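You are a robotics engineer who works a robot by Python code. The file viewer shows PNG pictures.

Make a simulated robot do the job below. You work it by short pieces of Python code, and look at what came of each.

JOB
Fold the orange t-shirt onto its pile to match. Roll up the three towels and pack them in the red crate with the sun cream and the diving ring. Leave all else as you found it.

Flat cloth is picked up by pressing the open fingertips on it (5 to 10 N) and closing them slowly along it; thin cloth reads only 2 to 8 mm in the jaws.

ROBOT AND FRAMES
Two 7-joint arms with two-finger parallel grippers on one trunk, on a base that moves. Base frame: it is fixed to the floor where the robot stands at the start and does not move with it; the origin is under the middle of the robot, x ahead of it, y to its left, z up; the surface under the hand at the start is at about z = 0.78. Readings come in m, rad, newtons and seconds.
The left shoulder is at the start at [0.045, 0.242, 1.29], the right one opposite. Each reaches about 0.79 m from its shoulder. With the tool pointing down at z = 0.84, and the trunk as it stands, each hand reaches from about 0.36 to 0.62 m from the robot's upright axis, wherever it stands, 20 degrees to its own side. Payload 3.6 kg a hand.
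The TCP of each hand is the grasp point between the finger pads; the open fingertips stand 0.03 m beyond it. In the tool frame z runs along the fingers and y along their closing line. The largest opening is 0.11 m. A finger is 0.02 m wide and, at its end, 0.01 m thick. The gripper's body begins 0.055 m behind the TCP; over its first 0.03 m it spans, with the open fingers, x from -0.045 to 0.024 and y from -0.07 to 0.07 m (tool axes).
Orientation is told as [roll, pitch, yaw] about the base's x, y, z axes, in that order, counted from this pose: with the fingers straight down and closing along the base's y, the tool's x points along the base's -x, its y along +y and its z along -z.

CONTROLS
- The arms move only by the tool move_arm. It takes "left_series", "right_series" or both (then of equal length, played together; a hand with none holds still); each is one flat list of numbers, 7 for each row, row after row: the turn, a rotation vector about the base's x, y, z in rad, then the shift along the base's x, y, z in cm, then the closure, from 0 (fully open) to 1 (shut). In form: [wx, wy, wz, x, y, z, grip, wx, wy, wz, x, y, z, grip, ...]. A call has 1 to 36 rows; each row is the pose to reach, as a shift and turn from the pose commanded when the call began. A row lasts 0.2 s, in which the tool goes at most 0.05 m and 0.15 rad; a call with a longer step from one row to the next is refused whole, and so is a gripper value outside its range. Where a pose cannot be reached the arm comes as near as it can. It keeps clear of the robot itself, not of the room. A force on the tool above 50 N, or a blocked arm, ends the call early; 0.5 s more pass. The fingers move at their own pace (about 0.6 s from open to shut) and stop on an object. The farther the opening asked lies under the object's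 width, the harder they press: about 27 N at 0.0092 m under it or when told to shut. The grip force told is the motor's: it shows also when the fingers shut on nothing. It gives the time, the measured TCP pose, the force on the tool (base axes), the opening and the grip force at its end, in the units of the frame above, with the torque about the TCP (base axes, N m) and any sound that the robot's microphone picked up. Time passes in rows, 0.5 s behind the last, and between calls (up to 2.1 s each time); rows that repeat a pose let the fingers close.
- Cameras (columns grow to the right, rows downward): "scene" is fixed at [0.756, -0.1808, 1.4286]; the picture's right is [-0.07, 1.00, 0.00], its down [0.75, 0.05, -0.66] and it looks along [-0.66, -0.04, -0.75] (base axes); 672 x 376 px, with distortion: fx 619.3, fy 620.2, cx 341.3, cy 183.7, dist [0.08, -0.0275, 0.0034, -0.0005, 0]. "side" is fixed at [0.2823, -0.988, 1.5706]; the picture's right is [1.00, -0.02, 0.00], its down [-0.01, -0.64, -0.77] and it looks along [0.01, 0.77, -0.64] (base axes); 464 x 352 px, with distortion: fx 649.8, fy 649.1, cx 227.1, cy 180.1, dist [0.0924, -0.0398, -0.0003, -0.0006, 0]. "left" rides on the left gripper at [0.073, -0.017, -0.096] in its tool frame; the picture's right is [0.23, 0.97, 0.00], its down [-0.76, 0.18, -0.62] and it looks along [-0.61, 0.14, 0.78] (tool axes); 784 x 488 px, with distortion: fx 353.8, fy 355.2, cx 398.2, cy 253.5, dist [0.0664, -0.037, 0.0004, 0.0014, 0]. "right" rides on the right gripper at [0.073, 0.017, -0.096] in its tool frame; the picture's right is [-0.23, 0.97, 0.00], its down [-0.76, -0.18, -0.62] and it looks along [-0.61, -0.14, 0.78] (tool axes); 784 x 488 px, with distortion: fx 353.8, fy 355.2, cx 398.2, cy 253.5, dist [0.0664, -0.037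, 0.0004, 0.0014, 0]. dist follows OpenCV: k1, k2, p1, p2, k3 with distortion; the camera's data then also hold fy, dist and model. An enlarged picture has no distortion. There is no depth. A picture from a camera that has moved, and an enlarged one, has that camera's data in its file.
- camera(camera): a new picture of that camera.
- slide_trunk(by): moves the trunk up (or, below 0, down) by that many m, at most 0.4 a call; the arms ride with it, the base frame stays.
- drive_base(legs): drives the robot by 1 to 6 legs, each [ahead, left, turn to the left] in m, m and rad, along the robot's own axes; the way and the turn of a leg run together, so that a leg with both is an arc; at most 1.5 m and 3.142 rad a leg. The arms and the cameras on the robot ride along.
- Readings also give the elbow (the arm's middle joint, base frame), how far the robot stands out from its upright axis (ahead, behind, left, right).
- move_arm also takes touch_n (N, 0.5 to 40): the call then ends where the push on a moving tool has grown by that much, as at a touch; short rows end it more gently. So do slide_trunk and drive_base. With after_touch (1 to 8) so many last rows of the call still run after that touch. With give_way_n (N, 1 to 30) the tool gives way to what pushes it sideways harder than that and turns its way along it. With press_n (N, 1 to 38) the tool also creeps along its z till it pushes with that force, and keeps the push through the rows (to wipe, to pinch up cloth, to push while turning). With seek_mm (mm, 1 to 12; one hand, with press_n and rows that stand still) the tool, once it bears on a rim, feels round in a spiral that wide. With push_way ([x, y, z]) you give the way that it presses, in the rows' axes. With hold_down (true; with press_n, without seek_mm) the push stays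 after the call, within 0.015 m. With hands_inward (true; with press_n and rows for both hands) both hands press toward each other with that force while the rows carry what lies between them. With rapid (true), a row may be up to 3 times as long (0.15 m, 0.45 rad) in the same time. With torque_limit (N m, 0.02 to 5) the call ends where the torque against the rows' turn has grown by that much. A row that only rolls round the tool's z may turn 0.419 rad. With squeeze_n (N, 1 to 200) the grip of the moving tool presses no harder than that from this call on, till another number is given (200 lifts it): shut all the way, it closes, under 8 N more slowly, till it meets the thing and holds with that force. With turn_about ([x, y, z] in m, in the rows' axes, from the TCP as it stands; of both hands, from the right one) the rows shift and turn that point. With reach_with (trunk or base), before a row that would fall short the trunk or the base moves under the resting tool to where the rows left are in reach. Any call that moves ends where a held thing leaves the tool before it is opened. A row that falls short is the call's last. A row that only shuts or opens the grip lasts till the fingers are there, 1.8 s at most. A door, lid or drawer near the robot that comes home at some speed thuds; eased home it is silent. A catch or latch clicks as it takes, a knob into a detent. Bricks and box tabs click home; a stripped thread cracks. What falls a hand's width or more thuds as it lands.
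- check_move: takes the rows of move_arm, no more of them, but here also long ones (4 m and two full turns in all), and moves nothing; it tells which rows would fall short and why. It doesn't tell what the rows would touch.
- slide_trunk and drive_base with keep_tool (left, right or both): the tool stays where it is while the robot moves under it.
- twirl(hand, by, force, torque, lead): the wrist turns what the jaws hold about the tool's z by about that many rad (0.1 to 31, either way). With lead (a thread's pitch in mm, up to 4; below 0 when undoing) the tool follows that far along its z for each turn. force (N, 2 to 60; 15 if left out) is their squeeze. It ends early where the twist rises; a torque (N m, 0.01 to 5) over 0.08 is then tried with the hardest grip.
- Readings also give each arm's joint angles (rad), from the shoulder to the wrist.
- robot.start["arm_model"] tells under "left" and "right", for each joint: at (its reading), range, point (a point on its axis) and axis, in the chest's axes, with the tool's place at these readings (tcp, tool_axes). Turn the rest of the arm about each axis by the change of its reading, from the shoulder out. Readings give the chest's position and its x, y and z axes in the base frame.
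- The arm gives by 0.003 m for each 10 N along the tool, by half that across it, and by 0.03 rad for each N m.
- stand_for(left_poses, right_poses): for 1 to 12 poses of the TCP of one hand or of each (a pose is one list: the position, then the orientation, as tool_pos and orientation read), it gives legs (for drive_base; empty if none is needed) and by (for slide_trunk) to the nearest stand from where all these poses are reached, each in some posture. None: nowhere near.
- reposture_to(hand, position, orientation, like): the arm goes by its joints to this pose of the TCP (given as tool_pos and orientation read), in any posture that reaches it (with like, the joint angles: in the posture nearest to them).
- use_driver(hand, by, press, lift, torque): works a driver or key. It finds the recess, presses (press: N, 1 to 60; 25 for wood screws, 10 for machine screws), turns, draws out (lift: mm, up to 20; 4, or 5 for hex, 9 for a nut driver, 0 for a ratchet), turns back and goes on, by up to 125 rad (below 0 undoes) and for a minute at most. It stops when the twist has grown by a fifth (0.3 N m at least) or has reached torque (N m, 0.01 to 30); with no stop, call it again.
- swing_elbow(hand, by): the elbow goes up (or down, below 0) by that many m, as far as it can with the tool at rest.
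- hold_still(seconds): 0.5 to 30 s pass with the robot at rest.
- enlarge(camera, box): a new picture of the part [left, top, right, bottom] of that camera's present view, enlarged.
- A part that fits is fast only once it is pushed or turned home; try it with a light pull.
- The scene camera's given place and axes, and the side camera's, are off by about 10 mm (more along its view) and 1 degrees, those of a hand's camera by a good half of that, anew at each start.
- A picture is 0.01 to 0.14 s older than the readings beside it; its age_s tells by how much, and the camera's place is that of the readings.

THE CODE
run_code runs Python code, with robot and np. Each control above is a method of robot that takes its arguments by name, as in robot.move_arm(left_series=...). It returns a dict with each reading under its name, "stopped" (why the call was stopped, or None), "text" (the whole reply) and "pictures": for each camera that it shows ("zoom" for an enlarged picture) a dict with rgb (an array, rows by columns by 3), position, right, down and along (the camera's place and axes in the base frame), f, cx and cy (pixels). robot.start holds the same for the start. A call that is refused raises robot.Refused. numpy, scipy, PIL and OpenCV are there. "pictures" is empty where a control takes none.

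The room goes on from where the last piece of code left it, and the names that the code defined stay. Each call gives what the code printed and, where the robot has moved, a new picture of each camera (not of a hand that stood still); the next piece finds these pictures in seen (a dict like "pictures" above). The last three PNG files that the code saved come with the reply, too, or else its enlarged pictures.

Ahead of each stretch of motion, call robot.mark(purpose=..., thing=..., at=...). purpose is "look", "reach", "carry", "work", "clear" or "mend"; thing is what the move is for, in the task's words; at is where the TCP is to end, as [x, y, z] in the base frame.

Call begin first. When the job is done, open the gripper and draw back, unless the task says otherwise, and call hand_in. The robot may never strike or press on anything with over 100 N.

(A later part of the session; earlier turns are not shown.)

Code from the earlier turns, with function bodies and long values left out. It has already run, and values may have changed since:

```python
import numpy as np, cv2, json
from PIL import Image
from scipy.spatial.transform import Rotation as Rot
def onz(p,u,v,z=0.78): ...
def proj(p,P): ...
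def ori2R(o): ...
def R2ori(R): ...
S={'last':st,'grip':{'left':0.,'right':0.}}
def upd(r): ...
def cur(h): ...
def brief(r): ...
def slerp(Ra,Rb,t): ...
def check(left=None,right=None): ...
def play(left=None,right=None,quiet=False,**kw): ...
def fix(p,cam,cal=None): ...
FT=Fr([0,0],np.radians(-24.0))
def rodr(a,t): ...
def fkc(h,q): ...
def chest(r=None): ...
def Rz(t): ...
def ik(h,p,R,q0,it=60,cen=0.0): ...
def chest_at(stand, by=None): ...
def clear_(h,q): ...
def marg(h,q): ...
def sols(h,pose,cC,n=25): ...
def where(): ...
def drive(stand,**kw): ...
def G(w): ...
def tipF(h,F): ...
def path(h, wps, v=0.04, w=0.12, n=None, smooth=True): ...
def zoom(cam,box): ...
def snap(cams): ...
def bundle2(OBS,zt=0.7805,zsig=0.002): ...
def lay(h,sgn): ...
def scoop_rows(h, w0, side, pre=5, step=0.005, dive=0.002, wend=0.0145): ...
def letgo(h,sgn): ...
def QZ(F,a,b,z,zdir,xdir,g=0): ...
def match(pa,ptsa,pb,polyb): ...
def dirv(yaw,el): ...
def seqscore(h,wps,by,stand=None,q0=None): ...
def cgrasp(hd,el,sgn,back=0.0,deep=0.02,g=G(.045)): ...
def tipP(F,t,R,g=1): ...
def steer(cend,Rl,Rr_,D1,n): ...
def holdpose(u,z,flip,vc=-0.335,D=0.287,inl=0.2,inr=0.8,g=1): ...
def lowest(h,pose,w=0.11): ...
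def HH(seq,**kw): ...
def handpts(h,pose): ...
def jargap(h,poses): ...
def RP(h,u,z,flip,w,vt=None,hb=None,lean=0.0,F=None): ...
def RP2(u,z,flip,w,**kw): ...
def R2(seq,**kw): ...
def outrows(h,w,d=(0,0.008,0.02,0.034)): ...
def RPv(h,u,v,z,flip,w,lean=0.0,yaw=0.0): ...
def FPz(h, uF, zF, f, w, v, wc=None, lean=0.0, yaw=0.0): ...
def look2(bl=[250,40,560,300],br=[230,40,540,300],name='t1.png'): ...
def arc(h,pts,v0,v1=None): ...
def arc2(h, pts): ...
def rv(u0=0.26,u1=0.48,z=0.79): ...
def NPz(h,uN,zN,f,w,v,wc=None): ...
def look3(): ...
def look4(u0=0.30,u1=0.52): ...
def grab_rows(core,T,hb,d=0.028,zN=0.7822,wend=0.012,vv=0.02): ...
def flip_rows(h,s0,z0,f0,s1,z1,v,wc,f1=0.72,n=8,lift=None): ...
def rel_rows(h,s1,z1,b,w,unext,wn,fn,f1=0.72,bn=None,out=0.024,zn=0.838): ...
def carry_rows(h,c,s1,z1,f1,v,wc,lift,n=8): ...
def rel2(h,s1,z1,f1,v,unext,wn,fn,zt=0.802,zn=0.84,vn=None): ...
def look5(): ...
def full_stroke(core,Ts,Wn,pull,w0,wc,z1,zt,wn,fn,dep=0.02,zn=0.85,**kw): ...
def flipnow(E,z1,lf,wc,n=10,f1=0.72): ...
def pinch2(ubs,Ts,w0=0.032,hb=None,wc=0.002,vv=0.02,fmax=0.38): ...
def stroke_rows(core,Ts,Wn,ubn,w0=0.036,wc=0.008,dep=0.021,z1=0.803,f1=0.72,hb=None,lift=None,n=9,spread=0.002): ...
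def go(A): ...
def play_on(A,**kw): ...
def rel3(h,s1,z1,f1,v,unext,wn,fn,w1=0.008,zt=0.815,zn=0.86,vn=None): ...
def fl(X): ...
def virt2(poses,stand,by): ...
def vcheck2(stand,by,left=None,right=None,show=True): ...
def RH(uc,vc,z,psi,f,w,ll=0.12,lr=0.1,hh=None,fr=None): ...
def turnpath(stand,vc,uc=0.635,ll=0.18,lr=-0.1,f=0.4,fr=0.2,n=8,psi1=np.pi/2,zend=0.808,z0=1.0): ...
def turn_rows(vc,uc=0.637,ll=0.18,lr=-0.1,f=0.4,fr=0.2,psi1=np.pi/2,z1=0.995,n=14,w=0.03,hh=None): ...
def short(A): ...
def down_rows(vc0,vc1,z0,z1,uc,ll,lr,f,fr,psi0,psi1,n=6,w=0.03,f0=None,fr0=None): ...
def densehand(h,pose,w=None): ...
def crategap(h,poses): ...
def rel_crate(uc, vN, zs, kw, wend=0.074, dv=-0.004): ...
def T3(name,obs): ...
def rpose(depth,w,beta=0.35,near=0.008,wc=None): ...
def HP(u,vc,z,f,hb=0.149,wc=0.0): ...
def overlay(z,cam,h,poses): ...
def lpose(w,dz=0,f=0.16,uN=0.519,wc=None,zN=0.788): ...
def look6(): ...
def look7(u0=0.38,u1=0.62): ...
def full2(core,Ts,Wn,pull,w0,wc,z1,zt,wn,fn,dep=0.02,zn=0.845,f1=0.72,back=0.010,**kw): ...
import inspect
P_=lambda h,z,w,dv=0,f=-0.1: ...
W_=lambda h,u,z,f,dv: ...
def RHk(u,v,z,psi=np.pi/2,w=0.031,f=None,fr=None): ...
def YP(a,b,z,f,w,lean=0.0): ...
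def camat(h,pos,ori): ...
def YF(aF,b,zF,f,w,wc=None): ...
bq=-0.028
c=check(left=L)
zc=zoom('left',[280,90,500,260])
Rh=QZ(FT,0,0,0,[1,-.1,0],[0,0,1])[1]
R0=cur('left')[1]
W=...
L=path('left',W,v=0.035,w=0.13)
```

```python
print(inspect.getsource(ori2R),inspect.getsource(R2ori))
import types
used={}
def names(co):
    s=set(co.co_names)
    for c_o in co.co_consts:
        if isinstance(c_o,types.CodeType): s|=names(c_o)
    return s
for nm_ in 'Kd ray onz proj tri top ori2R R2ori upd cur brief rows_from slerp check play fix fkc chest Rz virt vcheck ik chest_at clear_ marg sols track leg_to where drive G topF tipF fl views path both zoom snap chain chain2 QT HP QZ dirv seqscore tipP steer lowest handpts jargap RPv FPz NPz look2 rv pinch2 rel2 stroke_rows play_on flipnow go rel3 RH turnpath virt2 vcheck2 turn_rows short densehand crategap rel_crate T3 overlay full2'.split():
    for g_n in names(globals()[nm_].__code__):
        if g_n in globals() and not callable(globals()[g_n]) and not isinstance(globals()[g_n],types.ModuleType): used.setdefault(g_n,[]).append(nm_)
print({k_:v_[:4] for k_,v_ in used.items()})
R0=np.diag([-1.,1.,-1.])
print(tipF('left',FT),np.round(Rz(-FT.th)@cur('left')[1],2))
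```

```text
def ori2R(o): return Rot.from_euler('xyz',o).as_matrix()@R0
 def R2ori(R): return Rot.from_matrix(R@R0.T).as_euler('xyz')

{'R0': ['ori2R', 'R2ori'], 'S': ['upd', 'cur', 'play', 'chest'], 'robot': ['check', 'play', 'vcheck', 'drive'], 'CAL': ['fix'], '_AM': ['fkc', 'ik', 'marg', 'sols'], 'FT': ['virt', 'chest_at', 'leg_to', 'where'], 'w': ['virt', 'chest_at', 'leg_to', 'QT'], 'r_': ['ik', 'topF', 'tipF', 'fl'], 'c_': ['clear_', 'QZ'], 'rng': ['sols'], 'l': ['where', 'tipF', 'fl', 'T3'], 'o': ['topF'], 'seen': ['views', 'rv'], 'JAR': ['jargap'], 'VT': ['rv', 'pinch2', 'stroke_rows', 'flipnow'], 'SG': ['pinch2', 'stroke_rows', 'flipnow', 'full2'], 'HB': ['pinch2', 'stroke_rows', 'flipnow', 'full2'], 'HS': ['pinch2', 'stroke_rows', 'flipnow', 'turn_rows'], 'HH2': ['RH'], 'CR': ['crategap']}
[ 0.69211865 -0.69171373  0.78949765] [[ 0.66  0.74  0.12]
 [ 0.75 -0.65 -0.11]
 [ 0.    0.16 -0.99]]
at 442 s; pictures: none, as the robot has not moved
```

```python
Rhang=QZ(FT,0,0,0,[1,-.1,0],[0,0,1])[1];Rnow=cur('left')[1]
WP=[tipP(FT,(0.69,-0.70,0.86),slerp(Rnow,Rhang,0.08)),tipP(FT,(0.665,-0.77,1.0),slerp(Rnow,Rhang,0.42)),tipP(FT,(0.615,-0.87,1.2),Rhang)]
L=path('left',WP,v=0.033,w=0.125);print(len(L),seqscore('left',WP,-0.222))
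robot.mark(purpose='carry',thing='yellow towel',at=list(map(float,L[-1][0])))
c=check(left=L)
if 'every row' in c['text'] and len(L)<20: r=play(left=L)
```

```text
15 ([(0.0, 0.95, 0.215), (0.0, 0.55, 0.225), (0.0, 0.18, 0.178)], array([ 2.04,  0.81, -1.23,  2.33,  1.03, -1.82, -1.24]))
every row is in reach
t 445.7 stopped: None
  left [0.1825, -1.0293, 1.1983] [1.653, 1.571, -2.01] F [-0.4, 1.3, -4.5] open 0.0029 g 19.7 elb [0.1151, -0.6789, 1.1019]
  right [-0.043, -1.316, 1.0405] [-0.101, 0.0, 1.155] F [-0.1, 0.1, -0.1] open 0.061 g 0.0 elb [-0.2879, -1.484, 1.188]
  base [-0.3863, -0.9396, -0.42] chest [-0.2998, -0.9812, 1.0785] [0.8789, -0.3964, -0.2652] trunk [-0.188, 0.575]
  > left joints allow a turn about the tool's z of: [2.269, -5.585]
at 446 s; pictures: scene, left, side
```

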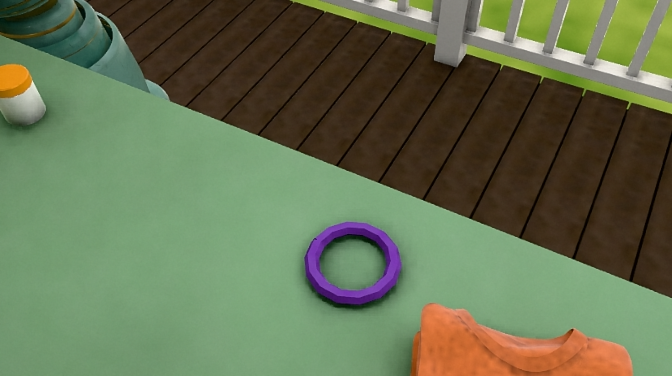

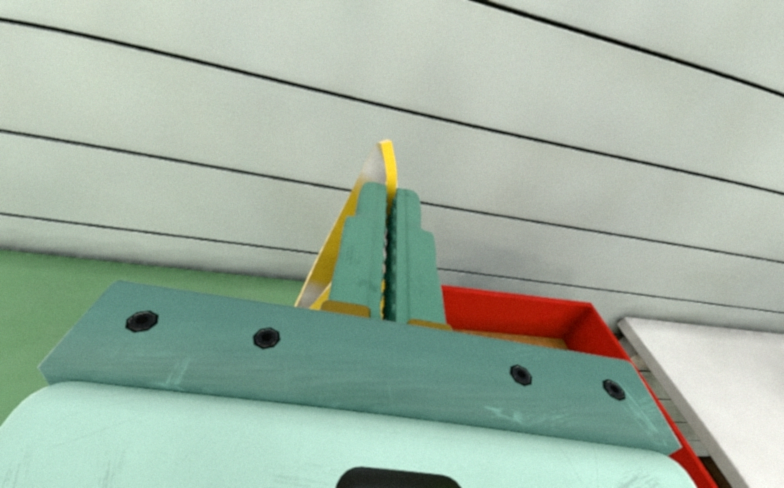

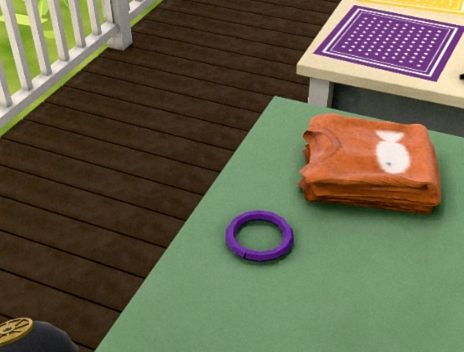

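```python
robot.mark(purpose='carry',thing='yellow towel',at=list(map(float,FT.w(0.58,-0.19,1.42))))
r=drive((0.023,-0.335,0))
if not r['stopped']:
    r=upd(robot.slide_trunk(by=0.215));brief(r)
print(tipF('left',FT),tipF('right',FT))
```

```text
t 449.9 stopped: None
  left [0.4591, -0.4065, 1.1979] [1.239, 1.567, -2.43] F [-0.3, 1.3, -4.3] open 0.0029 g 20.3 elb [0.393, -0.056, 1.1019]
  right [0.2322, -0.6922, 1.0404] [-0.101, 0.0, 1.15] F [-0.1, 0.2, 0.0] open 0.061 g 0.1 elb [-0.0141, -0.8589, 1.1878]
  base [-0.1126, -0.3178, -0.428] chest [-0.023, -0.3559, 1.0785] [0.8772, -0.4003, -0.2653] trunk [-0.189, 0.574]
stand [ 0.026 -0.336 -0.009]
t 453.2 stopped: None
  left [0.4601, -0.407, 1.4121] [1.686, 1.571, -1.986] F [-0.3, 1.4, -4.8] open 0.0029 g 20.1 elb [0.338, -0.0498, 1.293]
  right [0.233, -0.6925, 1.2548] [-0.106, 0.002, 1.152] F [-0.1, 0.4, -0.3] open 0.061 g 0.1 elb [-0.0351, -0.822, 1.3839]
  base [-0.1127, -0.3181, -0.428] chest [-0.0855, -0.3278, 1.2912] [0.9073, -0.414, -0.0731] trunk [-0.404, 0.359]
[ 0.61567769 -0.18801239  1.4120993 ] [ 0.49769527 -0.53791999  1.22496844]
at 453 s; pictures: scene, right, left, side
```

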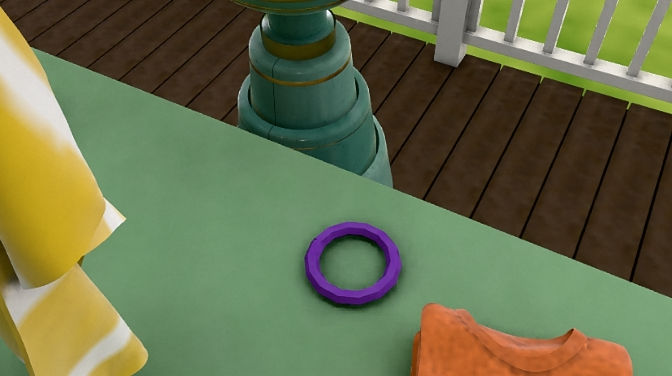

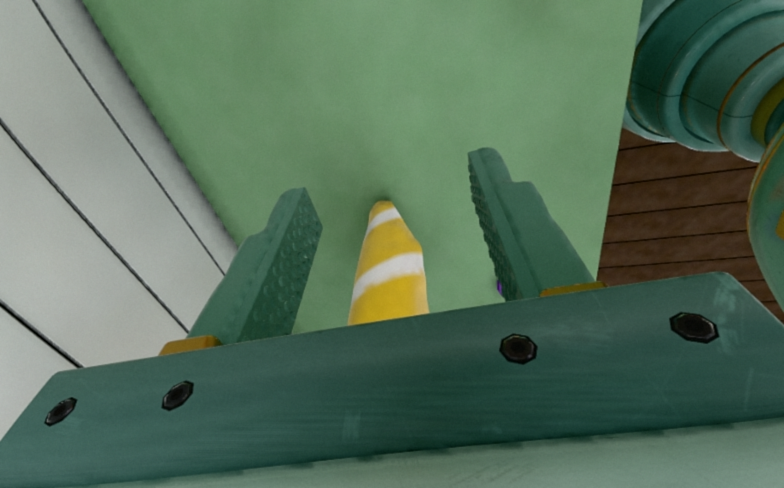

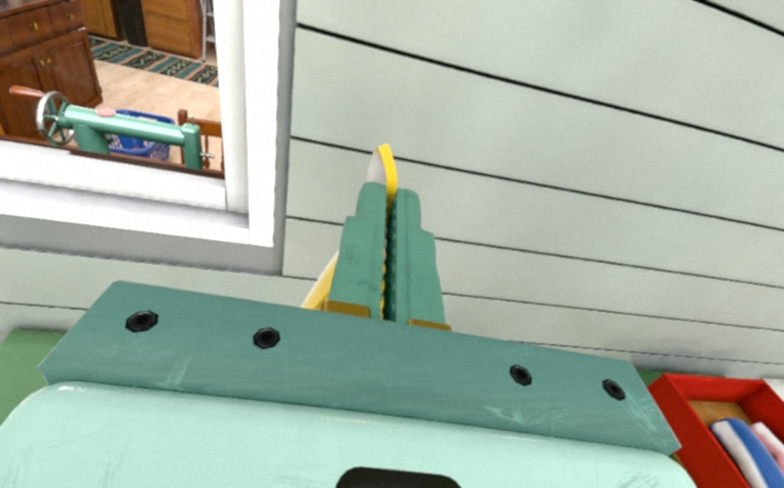

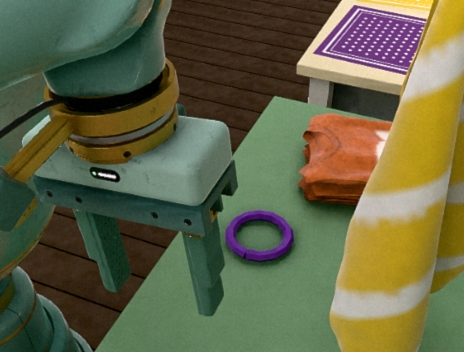

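```python
zs_=zoom('scene',[0,140,200,300]);Image.fromarray(zs_['rgb']).save('t1.png')
zsd=zoom('side',[300,130,464,352]);Image.fromarray(zsd['rgb']).save('t2.png')
psn=fix(seen['scene'],'scene');psd=fix(seen['side'],'side');prr=fix(seen['right'],'right')
for z in(1.0,1.04,1.08,1.10,1.12,1.14,1.16):
    Xc=onz(psn,127,218,z);print(fl(Xc),round(float(np.linalg.norm(Xc-FT.w(*tipF('left',FT)))),3),proj(psd,np.array([Xc]))[0].round(0),proj(prr,np.array([Xc]))[0].round(0))
```

```text
[ 0.567 -0.172  1.   ] 0.415 [357. 219.] [420. 332.]
[ 0.586 -0.142  1.04 ] 0.376 [382. 184.] [410. 367.]
[ 0.605 -0.112  1.08 ] 0.341 [407. 149.] [400. 403.]
[ 0.614 -0.097  1.1  ] 0.325 [420. 131.] [394. 422.]
[ 0.624 -0.082  1.12 ] 0.311 [434. 112.] [389. 441.]
[ 0.633 -0.067  1.14 ] 0.298 [447.  94.] [383. 460.]
[ 0.643 -0.052  1.16 ] 0.288 [461.  74.] [377. 480.]
at 455 s; pictures: t1.png, t2.png
```

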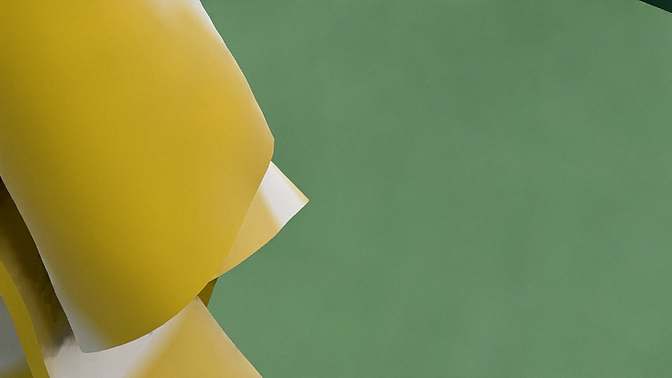

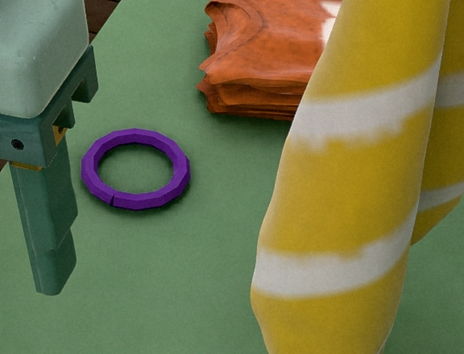

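```python
r=upd(robot.hold_still(seconds=2.0))
PY=snap(['scene','side','right'])
hold=tipF('left',FT);ims=[]
for cam in['scene','side','right']:
    q_=fix(PY[cam],cam);im=PY[cam]['rgb'].copy()
    for z in np.arange(0.8,1.41,0.05):
        px=proj(q_,np.array([FT.w(hold[0],hold[1],z)]))[0]
        if -5<px[0]<800 and -5<px[1]<500: cv2.circle(im,(int(px[0]),int(px[1])),2,(255,0,0),-1);cv2.putText(im,'%.2f'%z,(int(px[0])+3,int(px[1])),0,0.35,(255,0,0),1)
    ims.append(im)
Image.fromarray(ims[0][:, :336]).resize((1008,1128),Image.BICUBIC).save('t1.png');Image.fromarray(ims[1][:,232:]).resize((696,1056),Image.BICUBIC).save('t2.png');Image.fromarray(ims[2][150:350,280:520]).resize((960,800),Image.BICUBIC).save('t3.png')
```

```text
at 460 s; pictures: scene, left, side, t1.png, t2.png, t3.png
```

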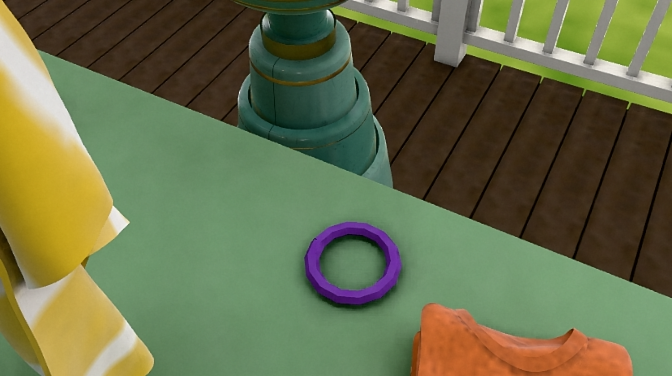

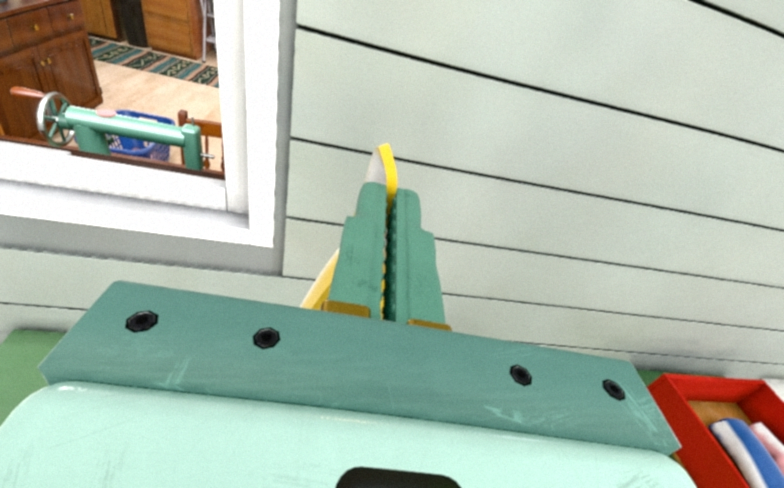

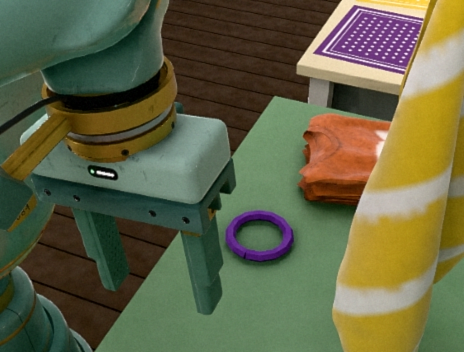

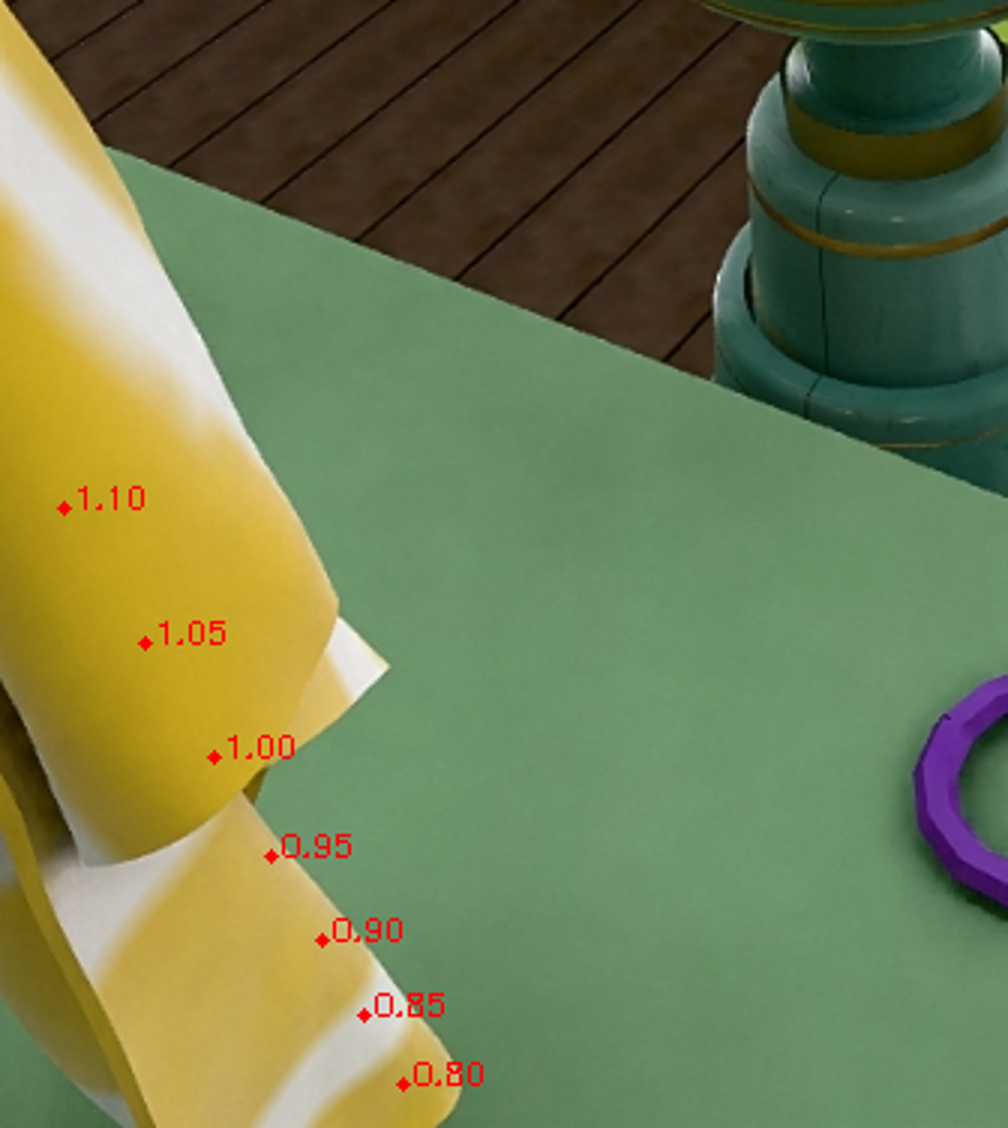

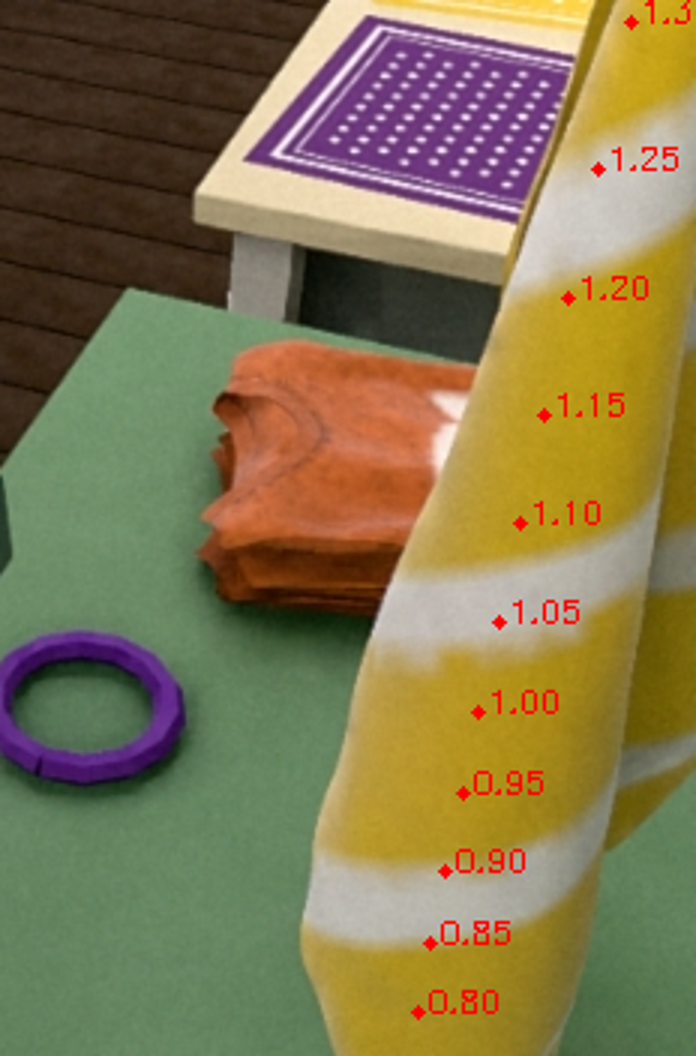

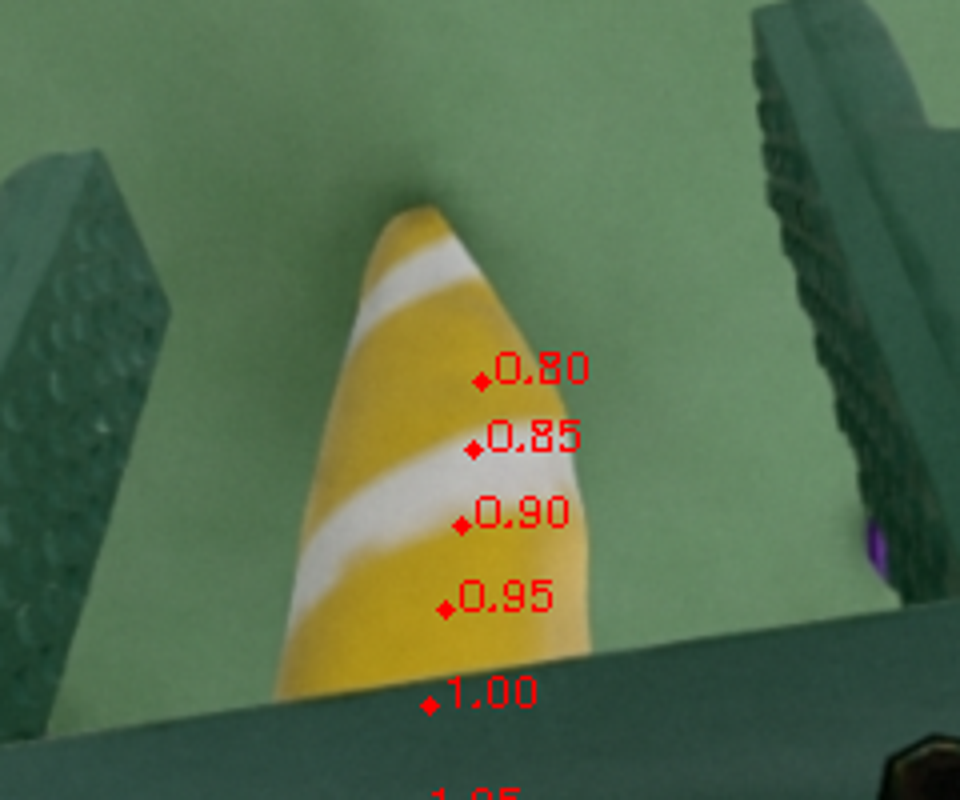

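```python
BY=-0.007
print(np.round(S['last']['right_joint angles'],2),np.round(S['last']['left_joint angles'],2))
for hd in(0.3,0.5,0.7):
    for pos in[(0.66,-0.30,1.41),(0.68,-0.27,1.41)]:
        print('L',hd,pos,seqscore('left',[QZ(FT,*pos,dirv(hd,0),[0,0,1],1)],BY))
for hd,el in[(0.6,0.0),(0.6,0.4),(0.3,0.0),(0.3,0.4),(0.6,-0.3)]:
    for nm,xd in[('down',[0,0,-1]),('dr',[0.4,-0.8,-1]),('right',[0.5,-1,0])]:
        mid=RPv('right',0.50,-0.47,1.16,-0.8,0.05)
        pre=QZ(FT,0.52,-0.33,1.10,dirv(hd,el),xd,G(.05));g_=QZ(FT,0.62,-0.24,1.13,dirv(hd,el),xd,G(.05))
        print('R',hd,el,nm,seqscore('right',[pre,g_],BY))
```

```text
[ 2.04  0.73 -1.61  1.74 -2.04  2.08  1.88] [ 1.61  0.72 -1.1   2.1   0.79 -1.6  -1.5 ]
L 0.3 (0.66, -0.3, 1.41) ([(0.0, 0.47, 0.143)], array([ 1.7 ,  0.09, -1.23,  1.52,  0.74, -2.17, -1.17]))
L 0.3 (0.68, -0.27, 1.41) ([(0.0, 0.48, 0.153)], array([ 1.7 ,  0.17, -1.23,  1.52,  0.69, -2.06, -1.23]))
L 0.5 (0.66, -0.3, 1.41) ([(0.0, 0.34, 0.12)], array([ 1.68, -0.06, -1.19,  1.31,  0.7 , -2.36, -1.08]))
L 0.5 (0.68, -0.27, 1.41) ([(0.0, 0.42, 0.132)], array([ 1.69,  0.02, -1.21,  1.32,  0.68, -2.25, -1.14]))
L 0.7 (0.66, -0.3, 1.41) ([(0.0, 0.18, 0.094)], array([ 1.69, -0.23, -1.14,  1.02,  0.62, -2.45, -1.03]))
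L 0.7 (0.68, -0.27, 1.41) ([(0.0, 0.26, 0.107)], array([ 1.7 , -0.14, -1.18,  1.04,  0.62, -2.36, -1.07]))
R 0.6 0.0 down ([(0.058, 0.1, 0.084), (0.061, 0.2, 0.073)], array([ 0.58,  0.  , -0.63,  1.51, -2.36,  0.28,  2.55]))
R 0.6 0.0 dr ([(0.067, 0.26, 0.003), (0.037, 0.26, 0.007)], array([ 0.49, -0.15, -0.48,  1.55, -2.54,  0.41,  1.73]))
R 0.6 0.0 right ([(0.085, 0.03, -0.039), (0.016, 0.03, -0.034)], array([ 0.42, -0.29, -0.38,  1.61, -2.83,  0.57,  0.9 ]))
R 0.6 0.4 down ([(0.0, 0.14, 0.064), (0.0, 0.49, 0.097)], array([ 0.75,  0.09, -1.08,  1.37, -1.54, -0.59,  2.38]))
R 0.6 0.4 dr ([(0.05, 0.08, 0.03), (0.0, 0.48, 0.094)], array([ 0.73,  0.08, -1.05,  1.37, -1.59, -0.56,  1.58]))
R 0.6 0.4 right ([(0.098, 0.06, -0.013), (0.0, 0.48, 0.092)], array([ 0.72,  0.07, -1.03,  1.37, -1.61, -0.54,  0.75]))
R 0.3 0.0 down ([(0.111, 0.27, 0.068), (0.0, 0.39, 0.077)], array([ 0.77, -0.01, -1.05,  1.59, -0.37, -1.08,  1.42]))
R 0.3 0.0 dr ([(0.102, 0.1, 0.126), (0.126, 0.1, 0.125)], array([ 0.78,  0.24, -0.86,  1.62, -2.77,  0.41,  2.53]))
R 0.3 0.0 right ([(0.146, 0.05, 0.137), (0.141, 0.05, 0.142)], array([ 1.75,  0.09, -1.8 ,  1.5 , -2.82,  1.07,  2.66]))
R 0.3 0.4 down ([(0.075, 0.11, -0.042), (0.0, 0.3, 0.036)], array([ 0.63, -0.1 , -0.96,  1.31, -1.43, -0.79,  2.06]))
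R 0.3 0.4 dr ([(0.1, 0.28, 0.003), (0.0, 0.29, 0.014)], array([ 0.61, -0.11, -0.92,  1.31, -1.48, -0.75,  1.32]))
R 0.3 0.4 right ([(0.17, 0.27, 0.002), (0.0, 0.29, 0.013)], array([ 0.6 , -0.12, -0.92,  1.31, -1.49, -0.75,  0.54]))
R 0.6 -0.3 down ([(0.088, 0.12, 0.162), (0.089, 0.12, 0.133)], array([ 0.98,  0.21, -0.92,  1.45, -2.3 ,  0.61,  2.89]))
R 0.6 -0.3 dr ([(0.062, 0.12, 0.164), (0.06, 0.12, 0.151)], array([ 1.21,  0.27, -1.2 ,  1.58, -2.74,  0.83,  2.81]))
R 0.6 -0.3 right ([(0.066, 0.04, 0.105), (0.069, 0.04, 0.093)], array([ 0.79,  0.04, -0.68,  1.59, -2.82,  0.92,  1.39]))
at 460 s; pictures: none, as the robot has not moved
```

```python
cC=chest_at(where(),BY)
LAY=[(0.85,1.345,-1.38),(0.842,1.295,-1.35),(0.80,1.215,-1.25),(0.70,1.095,-1.0),(0.55,0.94,-0.6),(0.435,0.825,-0.22)]
for hd,el,xd,pp in[(0.6,0.2,[0.3,-0.5,-1],(0.53,-0.33,1.08)),(0.5,0.4,[0.2,-0.3,-1],(0.54,-0.32,1.07)),(0.3,0.3,[0,0,-1],(0.56,-0.30,1.08))]:
    pre=QZ(FT,*pp,dirv(hd,el),xd,G(.05));g_=QZ(FT,0.64,-0.22,1.13,dirv(hd,el),xd,G(.05))
    for q0 in sols('right',pre,cC,n=30)[:4]:
        sc,qe=seqscore('right',[g_,HP(0.66,-0.335,1.36,-1.3,0.143)[1]]+[HP(u_,-0.335,z_,f_,0.145)[1] for u_,z_,f_ in LAY[:4]],BY,q0=q0)
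        print(hd,el,q0.round(2),round(marg('right',q0),2),round(clear_('right',q0),3),'err',max(s_[0] for s_ in sc),'marg',min(s_[1] for s_ in sc),'clr',min(s_[2] for s_ in sc),qe)
```

```text
0.6 0.2 [ 0.18  0.2  -0.64  1.91 -0.47 -0.16  0.22] 0.6 0.082 err 0.0 marg 0.27 clr 0.049 [ 1.16  0.46 -1.1   1.61  0.72 -1.47 -0.12]
0.6 0.2 [ 1.17  0.53 -1.88  1.91  1.75  1.26 -1.95] 0.6 0.133 err 0.171 marg 0.07 clr 0.094 [ 1.32 -0.13 -1.39  0.12  2.65  0.23 -2.93]
0.6 0.2 [ 0.73  0.54 -1.34  1.91 -0.94 -0.82  1.52] 0.6 0.133 err 0.0 marg 0.52 clr 0.112 [ 1.19  0.48 -1.14  1.61  0.74 -1.45 -0.09]
0.6 0.2 [ 1.18  0.53 -1.89  1.91 -0.69 -1.27  1.9 ] 0.6 0.133 err 0.0 marg 0.55 clr 0.127 [ 1.2   0.48 -1.16  1.61  0.74 -1.45 -0.08]
0.5 0.4 [ 0.94  0.4  -1.7   1.67 -0.98 -1.33  2.16] 0.81 0.139 err 0.0 marg 0.43 clr 0.1 [ 1.19  0.48 -1.14  1.61  0.74 -1.45 -0.09]
0.5 0.4 [ 0.97  0.4  -1.75  1.67  1.43  1.37 -1.74] 0.8 0.139 err 0.095 marg 0.09 clr 0.102 [ 1.26  0.5  -1.25  1.61  0.77 -1.42 -0.03]
0.5 0.4 [ 0.59  0.37 -1.24  1.67  1.27  0.91 -1.63] 0.77 0.127 err 0.093 marg 0.05 clr 0.086 [ 1.67  0.54 -2.1   1.71  2.72  1.21 -2.95]
0.5 0.4 [ 0.33  0.23 -0.88  1.67 -1.84 -0.56  2.01] 0.63 0.093 err 0.0 marg 0.37 clr 0.078 [ 1.16  0.46 -1.1   1.61  0.73 -1.46 -0.12]
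0.3 0.3 [ 0.53  0.19 -1.13  1.66 -1.13 -0.96  1.96] 0.59 0.095 err 0.0 marg 0.3 clr 0.066 [ 1.16  0.46 -1.1   1.61  0.73 -1.46 -0.12]
0.3 0.3 [ 0.19 -0.09 -0.66  1.66 -1.72 -0.4   1.83] 0.31 0.022 err 0.0 marg 0.24 clr 0.03 [ 1.15  0.46 -1.08  1.61  0.72 -1.47 -0.13]
0.3 0.3 [ 0.17 -0.11 -0.64  1.66  1.18  0.38 -1.49] 0.29 0.017 err 0.092 marg 0.07 clr 0.019 [ 1.26  0.5  -1.25  1.61  0.77 -1.42 -0.03]
0.3 0.3 [ 1.62 -0.13 -2.53  1.66  0.49 -2.29 -2.96] 0.04 0.107 err 0.375 marg 0.03 clr 0.062 [ 1.95 -0.1  -2.54  2.08  1.81 -2.83 -2.96]
at 460 s; pictures: none, as the robot has not moved
```

```python
pre=QZ(FT,0.51,-0.37,1.08,dirv(0.65,0.2),[0.3,-0.5,-1],G(.06))
c_c,C_C=chest()
qg,e_=ik('right',C_C.T@(pre[0]-c_c),C_C.T@pre[1],[1.0,0.55,-1.65,1.95,-0.8,-1.1,1.75]);print(qg.round(2),e_,marg('right',qg),clear_('right',qg))
qn=np.array(S['last']['right_joint angles'])
for t in np.linspace(0,1,9):
    p_,R_,pts_,_=fkc('right',qn+(qg-qn)*t);print(fl(c_c+C_C@(p_+0.03*R_[:,2])),fl(c_c+C_C@pts_[3]),round(clear_('right',qn+(qg-qn)*t),3))
```

```text
[ 1.    0.73 -1.71  2.   -0.95 -1.03  1.87] 0.0 0.5125253364939 0.1443878092637696
[ 0.496 -0.538  1.223] [ 0.303 -0.764  1.384] 0.221
[ 0.517 -0.49   1.169] [ 0.313 -0.765  1.352] 0.219
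[ 0.522 -0.434  1.128] [ 0.32  -0.765  1.32 ] 0.216
[ 0.517 -0.379  1.103] [ 0.322 -0.765  1.287] 0.214
[ 0.509 -0.336  1.095] [ 0.32  -0.765  1.254] 0.211
[ 0.506 -0.312  1.096] [ 0.313 -0.765  1.222] 0.208
[ 0.508 -0.311  1.099] [ 0.302 -0.765  1.19 ] 0.205
[ 0.512 -0.331  1.095] [ 0.288 -0.765  1.161] 0.179
[ 0.51 -0.37  1.08] [ 0.269 -0.764  1.133] 0.144
at 460 s; pictures: none, as the robot has not moved
```

```python
robot.mark(purpose='reach',thing='yellow towel',at=list(map(float,FT.w(0.62,-0.15,1.12))))
r=upd(robot.reposture_to(hand='right',position=list(map(float,pre[0])),orientation=list(map(float,R2ori(pre[1]))),like=list(map(float,qg))));brief(r)
print(np.round(S['last']['right_joint angles'],2))
```

```text
Traceback (most recent call last):
  File "code216", line 2, in <module>
    r=upd(robot.reposture_to(hand='right',position=list(map(float,pre[0])),orientation=list(map(float,R2ori(pre[1]))),like=list(map(float,qg))));brief(r)
          ~~~~~~~~~~~~~~~~~~^^^^^^^^^^^^^^^^^^^^^^^^^^^^^^^^^^^^^^^^^^^^^^^^^^^^^^^^^^^^^^^^^^^^^^^^^^^^^^^^^^^^^^^^^^^^^^^^^^^^^^^^^^^^^^^^^^^
Refused: it found no way there; nothing moved
at 460 s; pictures: scene, side
```

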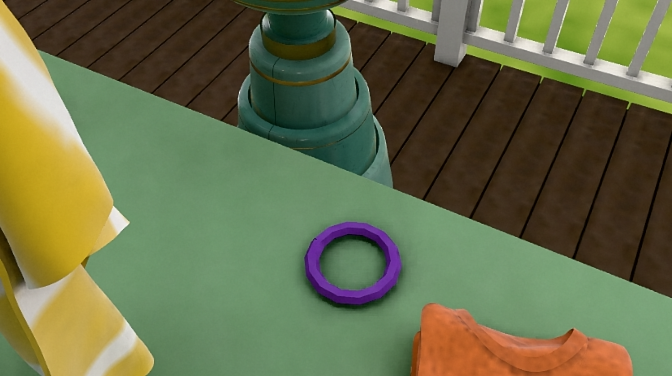

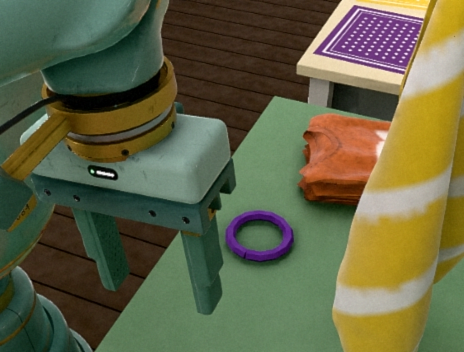

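```python
def jrows(h,q1,n,g,q0=None):
    c_c,C_C=chest();q0=np.array(S['last'][h+'_joint angles']) if q0 is None else q0
    p0,Rr0,_,_=fkc(h,q0);off=cur(h)[0]-(c_c+C_C@p0);g0=S['grip'][h];out=[]
    for t in np.arange(1,n+1)/n:
        p_,R_,_,_=fkc(h,q0+(np.array(q1)-q0)*t);out.append((c_c+C_C@p_+off*(1-t),C_C@R_,g0+(g-g0)*t))
    return out
Rj=jrows('right',qg,20,G(.06))
print(max(Rot.from_matrix(a_[1]@b_[1].T).magnitude() for a_,b_ in zip(Rj,Rj[1:])),max(np.linalg.norm(a_[0]-b_[0]) for a_,b_ in zip(Rj,Rj[1:])))
c=check(right=Rj)
c=check(right=[pre])
```

```text
0.11630743934276527 0.028622550339334894
every row is in reach
every row is in reach
at 462 s; pictures: scene, left, side
```

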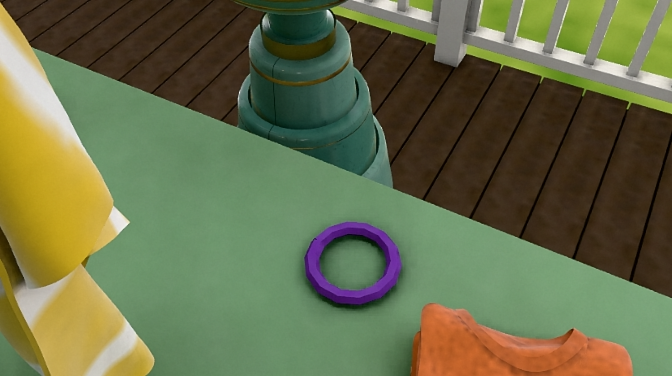

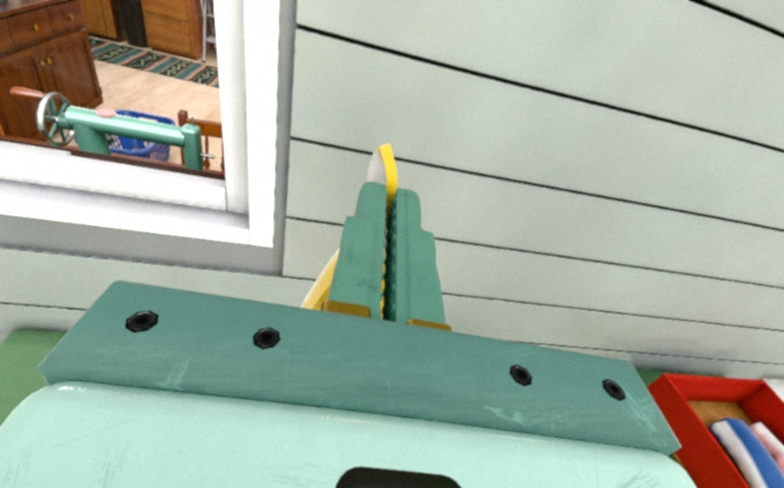

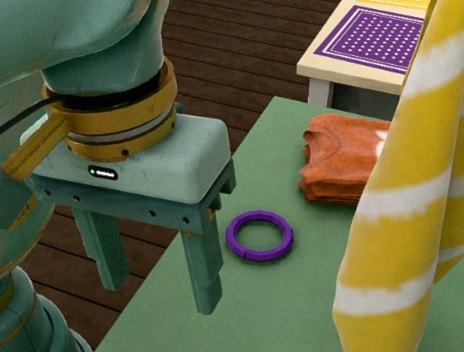

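```python
Rj=jrows('right',qg,18,G(.06))
later=[QZ(FT,0.64,-0.22,1.13,dirv(0.55,0.25),[0.3,-0.5,-1],G(.05)),HP(0.66,-0.335,1.36,-1.3,0.143)[1]]+[HP(u_,-0.335,z_,f_,0.145)[1] for u_,z_,f_ in LAY[:4]]
c=check(right=Rj+later)
robot.mark(purpose='reach',thing='yellow towel',at=list(map(float,FT.w(0.62,-0.15,1.12))))
if 'every row' in c['text']:
    r=play(right=Rj);print(np.round(S['last']['right_joint angles'],2))
```

```text
right hand would fall short: row 19, 20, 21, 22, 23, 24 (row 19: the arm would meet the robot's body; short by 0.041 m and 0.017 rad; another posture of the arm reaches the last pose; with reach_with the robot looks for a place from which the rows are in reach)
at 464 s; pictures: scene, side
```

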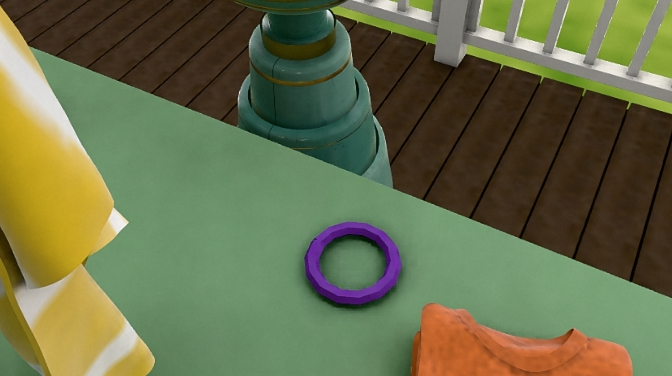

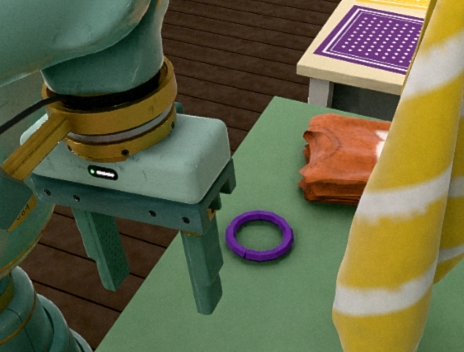

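```python
c_c,C_C=chest();qn=np.array(S['last']['right_joint angles'])
def jpath(h,qs,g,step=0.125):
    out=[];q0=np.array(S['last'][h+'_joint angles']);c_c,C_C=chest()
    p0,_,_,_=fkc(h,q0);off=cur(h)[0]-(c_c+C_C@p0);Qs=[q0]+[np.array(q_) for q_ in qs]
    dense=[a_+(b_-a_)*t for a_,b_ in zip(Qs,Qs[1:]) for t in np.arange(1,61)/60]
    F_=[fkc(h,q_)[:2] for q_ in [q0]+dense]
    s=np.cumsum([max(np.linalg.norm(b_[0]-a_[0])/0.04,Rot.from_matrix(b_[1]@a_[1].T).magnitude()/step) for a_,b_ in zip(F_,F_[1:])]);n=int(np.ceil(s[-1]))
    for k_ in range(1,n+1):
        i_=min(np.searchsorted(s,s[-1]*k_/n-1e-9),len(dense)-1);t=k_/n
        out.append((c_c+C_C@F_[i_+1][0]+off*(1-t),C_C@F_[i_+1][1],S['grip'][h]+(g-S['grip'][h])*t))
    return out
cands=[]
for hd,el,pp in[(0.65,0.2,(0.52,-0.38,1.09)),(0.5,0.4,(0.53,-0.40,1.10)),(0.3,0.5,(0.54,-0.42,1.12))]:
    pre_=QZ(FT,*pp,dirv(hd,el),[0.3,-0.5,-1],G(.06))
    for seed in([1.4,0.6,-2.1,1.95,-0.7,-1.5,2.1],[1.0,0.6,-1.7,1.95,-0.95,-1.05,1.87]):
        q1,e_=ik('right',C_C.T@(pre_[0]-c_c),C_C.T@pre_[1],seed)
        for mode in(0,1):
            qm=qn+(q1-qn)*0.6;qm[5]=0
            if mode: qm[4]=(q1[4]*0.8+qn[4]*0.2);qm[6]=q1[6]
            rows_=jpath('right',[qm,q1],G(.06))
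            if len(rows_)>30: print('long',len(rows_));continue
            tx=short({'right':rows_+later});print(hd,el,q1.round(2),mode,len(rows_),tx[:110]);cands.append((rows_,tx,q1,pre_))
```

```text
0.65 0.2 [ 1.42  0.64 -2.18  2.01 -0.71 -1.37  2.16] 0 18 right hand would fall short: row 19, 20, 21, 22, 23, 24 (row 19: the arm would meet the robot's body; short by
0.65 0.2 [ 1.42  0.64 -2.18  2.01 -0.71 -1.37  2.16] 1 18 right hand would fall short: row 19, 20, 21, 22, 23, 24 (row 19: the arm would meet the robot's body; short by
0.65 0.2 [ 1.04  0.76 -1.71  2.01 -0.94 -1.    1.88] 0 18 right hand would fall short: row 19, 20, 21, 22, 23, 24 (row 19: the arm would meet the robot's body; short by
0.65 0.2 [ 1.04  0.76 -1.71  2.01 -0.94 -1.    1.88] 1 18 right hand would fall short: row 19, 20, 21, 22, 23, 24 (row 19: the arm would meet the robot's body; short by
0.5 0.4 [ 1.26  0.61 -2.07  1.89 -0.75 -1.61  2.21] 0 19 every row is in reach
0.5 0.4 [ 1.26  0.61 -2.07  1.89 -0.75 -1.61  2.21] 1 20 every row is in reach
0.5 0.4 [ 0.91  0.69 -1.62  1.89 -1.07 -1.23  1.99] 0 20 every row is in reach
0.5 0.4 [ 0.91  0.69 -1.62  1.89 -1.07 -1.23  1.99] 1 20 every row is in reach
0.3 0.5 [ 1.17  0.58 -1.95  1.86 -0.67 -1.79  2.16] 0 21 every row is in reach
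0.3 0.5 [ 1.17  0.58 -1.95  1.86 -0.67 -1.79  2.16] 1 22 every row is in reach
0.3 0.5 [ 0.84  0.63 -1.53  1.86 -1.01 -1.41  1.93] 0 22 every row is in reach
0.3 0.5 [ 0.84  0.63 -1.53  1.86 -1.01 -1.41  1.93] 1 22 every row is in reach
at 464 s; pictures: scene, side
```

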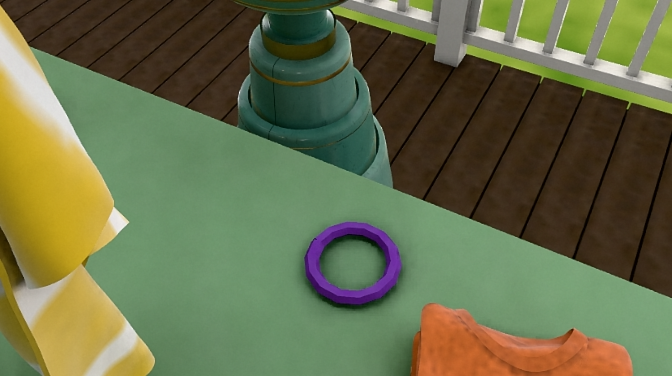

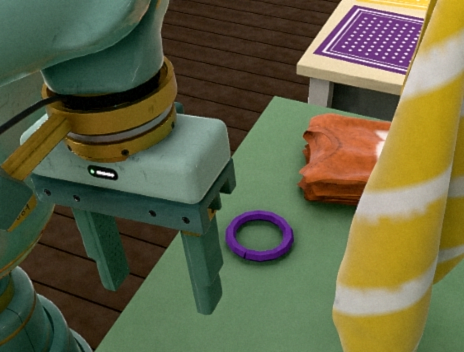

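```python
seenR=snap(['right'])['right']
def campose(h,pose,ref):
    p=dict(ref);pn,Rn=cur(h);Rm=pose[1]@Rn.T
    p['position']=pose[0]+Rm@(np.array(ref['position'])-pn)
    for k_ in('right','down','along'): p[k_]=Rm@np.array(ref[k_])
    return fix(p,h)
for ci in(4,6):
    rows_=cands[ci][0]
    for i_ in range(8,len(rows_)):
        cp=campose('right',rows_[i_],seenR);ps_=rows_[i_]
        print(ci,i_,fl(ps_[0]+0.03*ps_[1][:,2]),fl(cp['position']),proj(cp,np.array([FT.w(0.62,-0.08,1.12),FT.w(0.616,-0.188,1.12),FT.w(0.616,-0.188,1.3)])).round(0).tolist())
```

```text
4 8 [ 0.533 -0.328  1.094] [ 0.512 -0.466  1.1  ] [[335.0, 208.0], [303.0, 203.0], [232.0, 404.0]]
4 9 [ 0.534 -0.316  1.093] [ 0.508 -0.453  1.08 ] [[351.0, 184.0], [313.0, 184.0], [251.0, 377.0]]
4 10 [ 0.536 -0.31   1.094] [ 0.504 -0.444  1.066] [[371.0, 163.0], [329.0, 167.0], [271.0, 352.0]]
4 11 [ 0.54  -0.308  1.097] [ 0.502 -0.437  1.055] [[397.0, 141.0], [351.0, 148.0], [293.0, 325.0]]
4 12 [ 0.544 -0.311  1.101] [ 0.499 -0.432  1.045] [[427.0, 121.0], [377.0, 131.0], [318.0, 301.0]]
4 13 [ 0.547 -0.318  1.103] [ 0.496 -0.43   1.035] [[461.0, 104.0], [407.0, 116.0], [343.0, 279.0]]
4 14 [ 0.548 -0.329  1.105] [ 0.492 -0.431  1.026] [[499.0, 90.0], [440.0, 103.0], [369.0, 260.0]]
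4 15 [ 0.548 -0.343  1.105] [ 0.487 -0.435  1.017] [[540.0, 79.0], [476.0, 93.0], [396.0, 244.0]]
4 16 [ 0.545 -0.362  1.104] [ 0.48  -0.441  1.008] [[590.0, 73.0], [520.0, 84.0], [427.0, 229.0]]
4 17 [ 0.539 -0.381  1.102] [ 0.472 -0.449  1.   ] [[636.0, 72.0], [560.0, 80.0], [453.0, 219.0]]
4 18 [ 0.53 -0.4   1.1 ] [ 0.462 -0.458  0.992] [[680.0, 77.0], [599.0, 79.0], [478.0, 210.0]]
6 8 [ 0.549 -0.345  1.117] [ 0.534 -0.484  1.133] [[343.0, 201.0], [325.0, 186.0], [219.0, 375.0]]
6 9 [ 0.549 -0.334  1.118] [ 0.533 -0.473  1.12 ] [[354.0, 178.0], [333.0, 165.0], [227.0, 351.0]]
6 10 [ 0.549 -0.323  1.121] [ 0.531 -0.461  1.106] [[371.0, 151.0], [345.0, 140.0], [241.0, 323.0]]
6 11 [ 0.549 -0.317  1.124] [ 0.528 -0.452  1.093] [[393.0, 125.0], [363.0, 116.0], [259.0, 295.0]]
6 12 [ 0.549 -0.315  1.126] [ 0.524 -0.445  1.081] [[415.0, 105.0], [379.0, 99.0], [278.0, 275.0]]
6 13 [ 0.548 -0.316  1.127] [ 0.518 -0.44   1.068] [[442.0, 87.0], [399.0, 84.0], [301.0, 256.0]]
6 14 [ 0.547 -0.322  1.126] [ 0.511 -0.437  1.055] [[473.0, 73.0], [424.0, 73.0], [327.0, 240.0]]
6 15 [ 0.546 -0.332  1.124] [ 0.504 -0.437  1.042] [[508.0, 62.0], [453.0, 65.0], [355.0, 227.0]]
6 16 [ 0.545 -0.345  1.121] [ 0.495 -0.439  1.03 ] [[548.0, 57.0], [486.0, 62.0], [385.0, 217.0]]
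6 17 [ 0.542 -0.361  1.116] [ 0.486 -0.444  1.017] [[590.0, 57.0], [522.0, 63.0], [416.0, 211.0]]
6 18 [ 0.537 -0.38   1.109] [ 0.475 -0.45   1.005] [[635.0, 63.0], [560.0, 69.0], [447.0, 209.0]]
6 19 [ 0.53 -0.4   1.1 ] [ 0.462 -0.459  0.992] [[680.0, 77.0], [599.0, 79.0], [479.0, 210.0]]
at 464 s; pictures: none, as the robot has not moved
```

```python
Rj=cands[4][0];n_=len(Rj)
endL=QZ(FT,0.685,-0.285,1.415,dirv(0.5,0),[0,0,1],1)
p0_,Rc_=cur('left');Lj=[]
for t in np.arange(1,n_+1)/n_:
    s_=t*t*(3-2*t);Lj.append((p0_+(endL[0]-p0_)*s_,slerp(Rc_,endL[1],s_),1))
robot.mark(purpose='reach',thing='yellow towel',at=list(map(float,FT.w(0.62,-0.2,1.12))))
c=check(left=Lj,right=Rj)
if 'every row' in c['text']:
    r=play(left=Lj,right=Rj);print(np.round(S['last']['right_joint angles'],2))
```

```text
every row is in reach
t 469.0 stopped: None
  left [0.48, -0.5403, 1.4146] [1.143, 1.571, -1.923] F [0.0, 1.6, -6.1] open 0.0029 g 20.0 elb [0.2951, -0.283, 1.3151]
  right [0.2947, -0.5836, 1.088] [-2.238, -0.897, 2.213] F [2.0, 0.1, 2.0] open 0.061 g 0.0 elb [-0.1629, -0.6581, 0.9941]
  base [-0.1127, -0.3181, -0.428] chest [-0.0867, -0.3272, 1.2936] [0.9074, -0.4141, -0.0711] trunk [-0.404, 0.359]
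  > left joints allow a turn about the tool's z of: [2.269, -4.887]
  > right joints allow a turn about the tool's z of: [1.047, -5.585]
[ 0.15  0.35 -0.6   1.87 -2.21 -0.32  2.1 ]
at 469 s; pictures: scene, right, left, side
```

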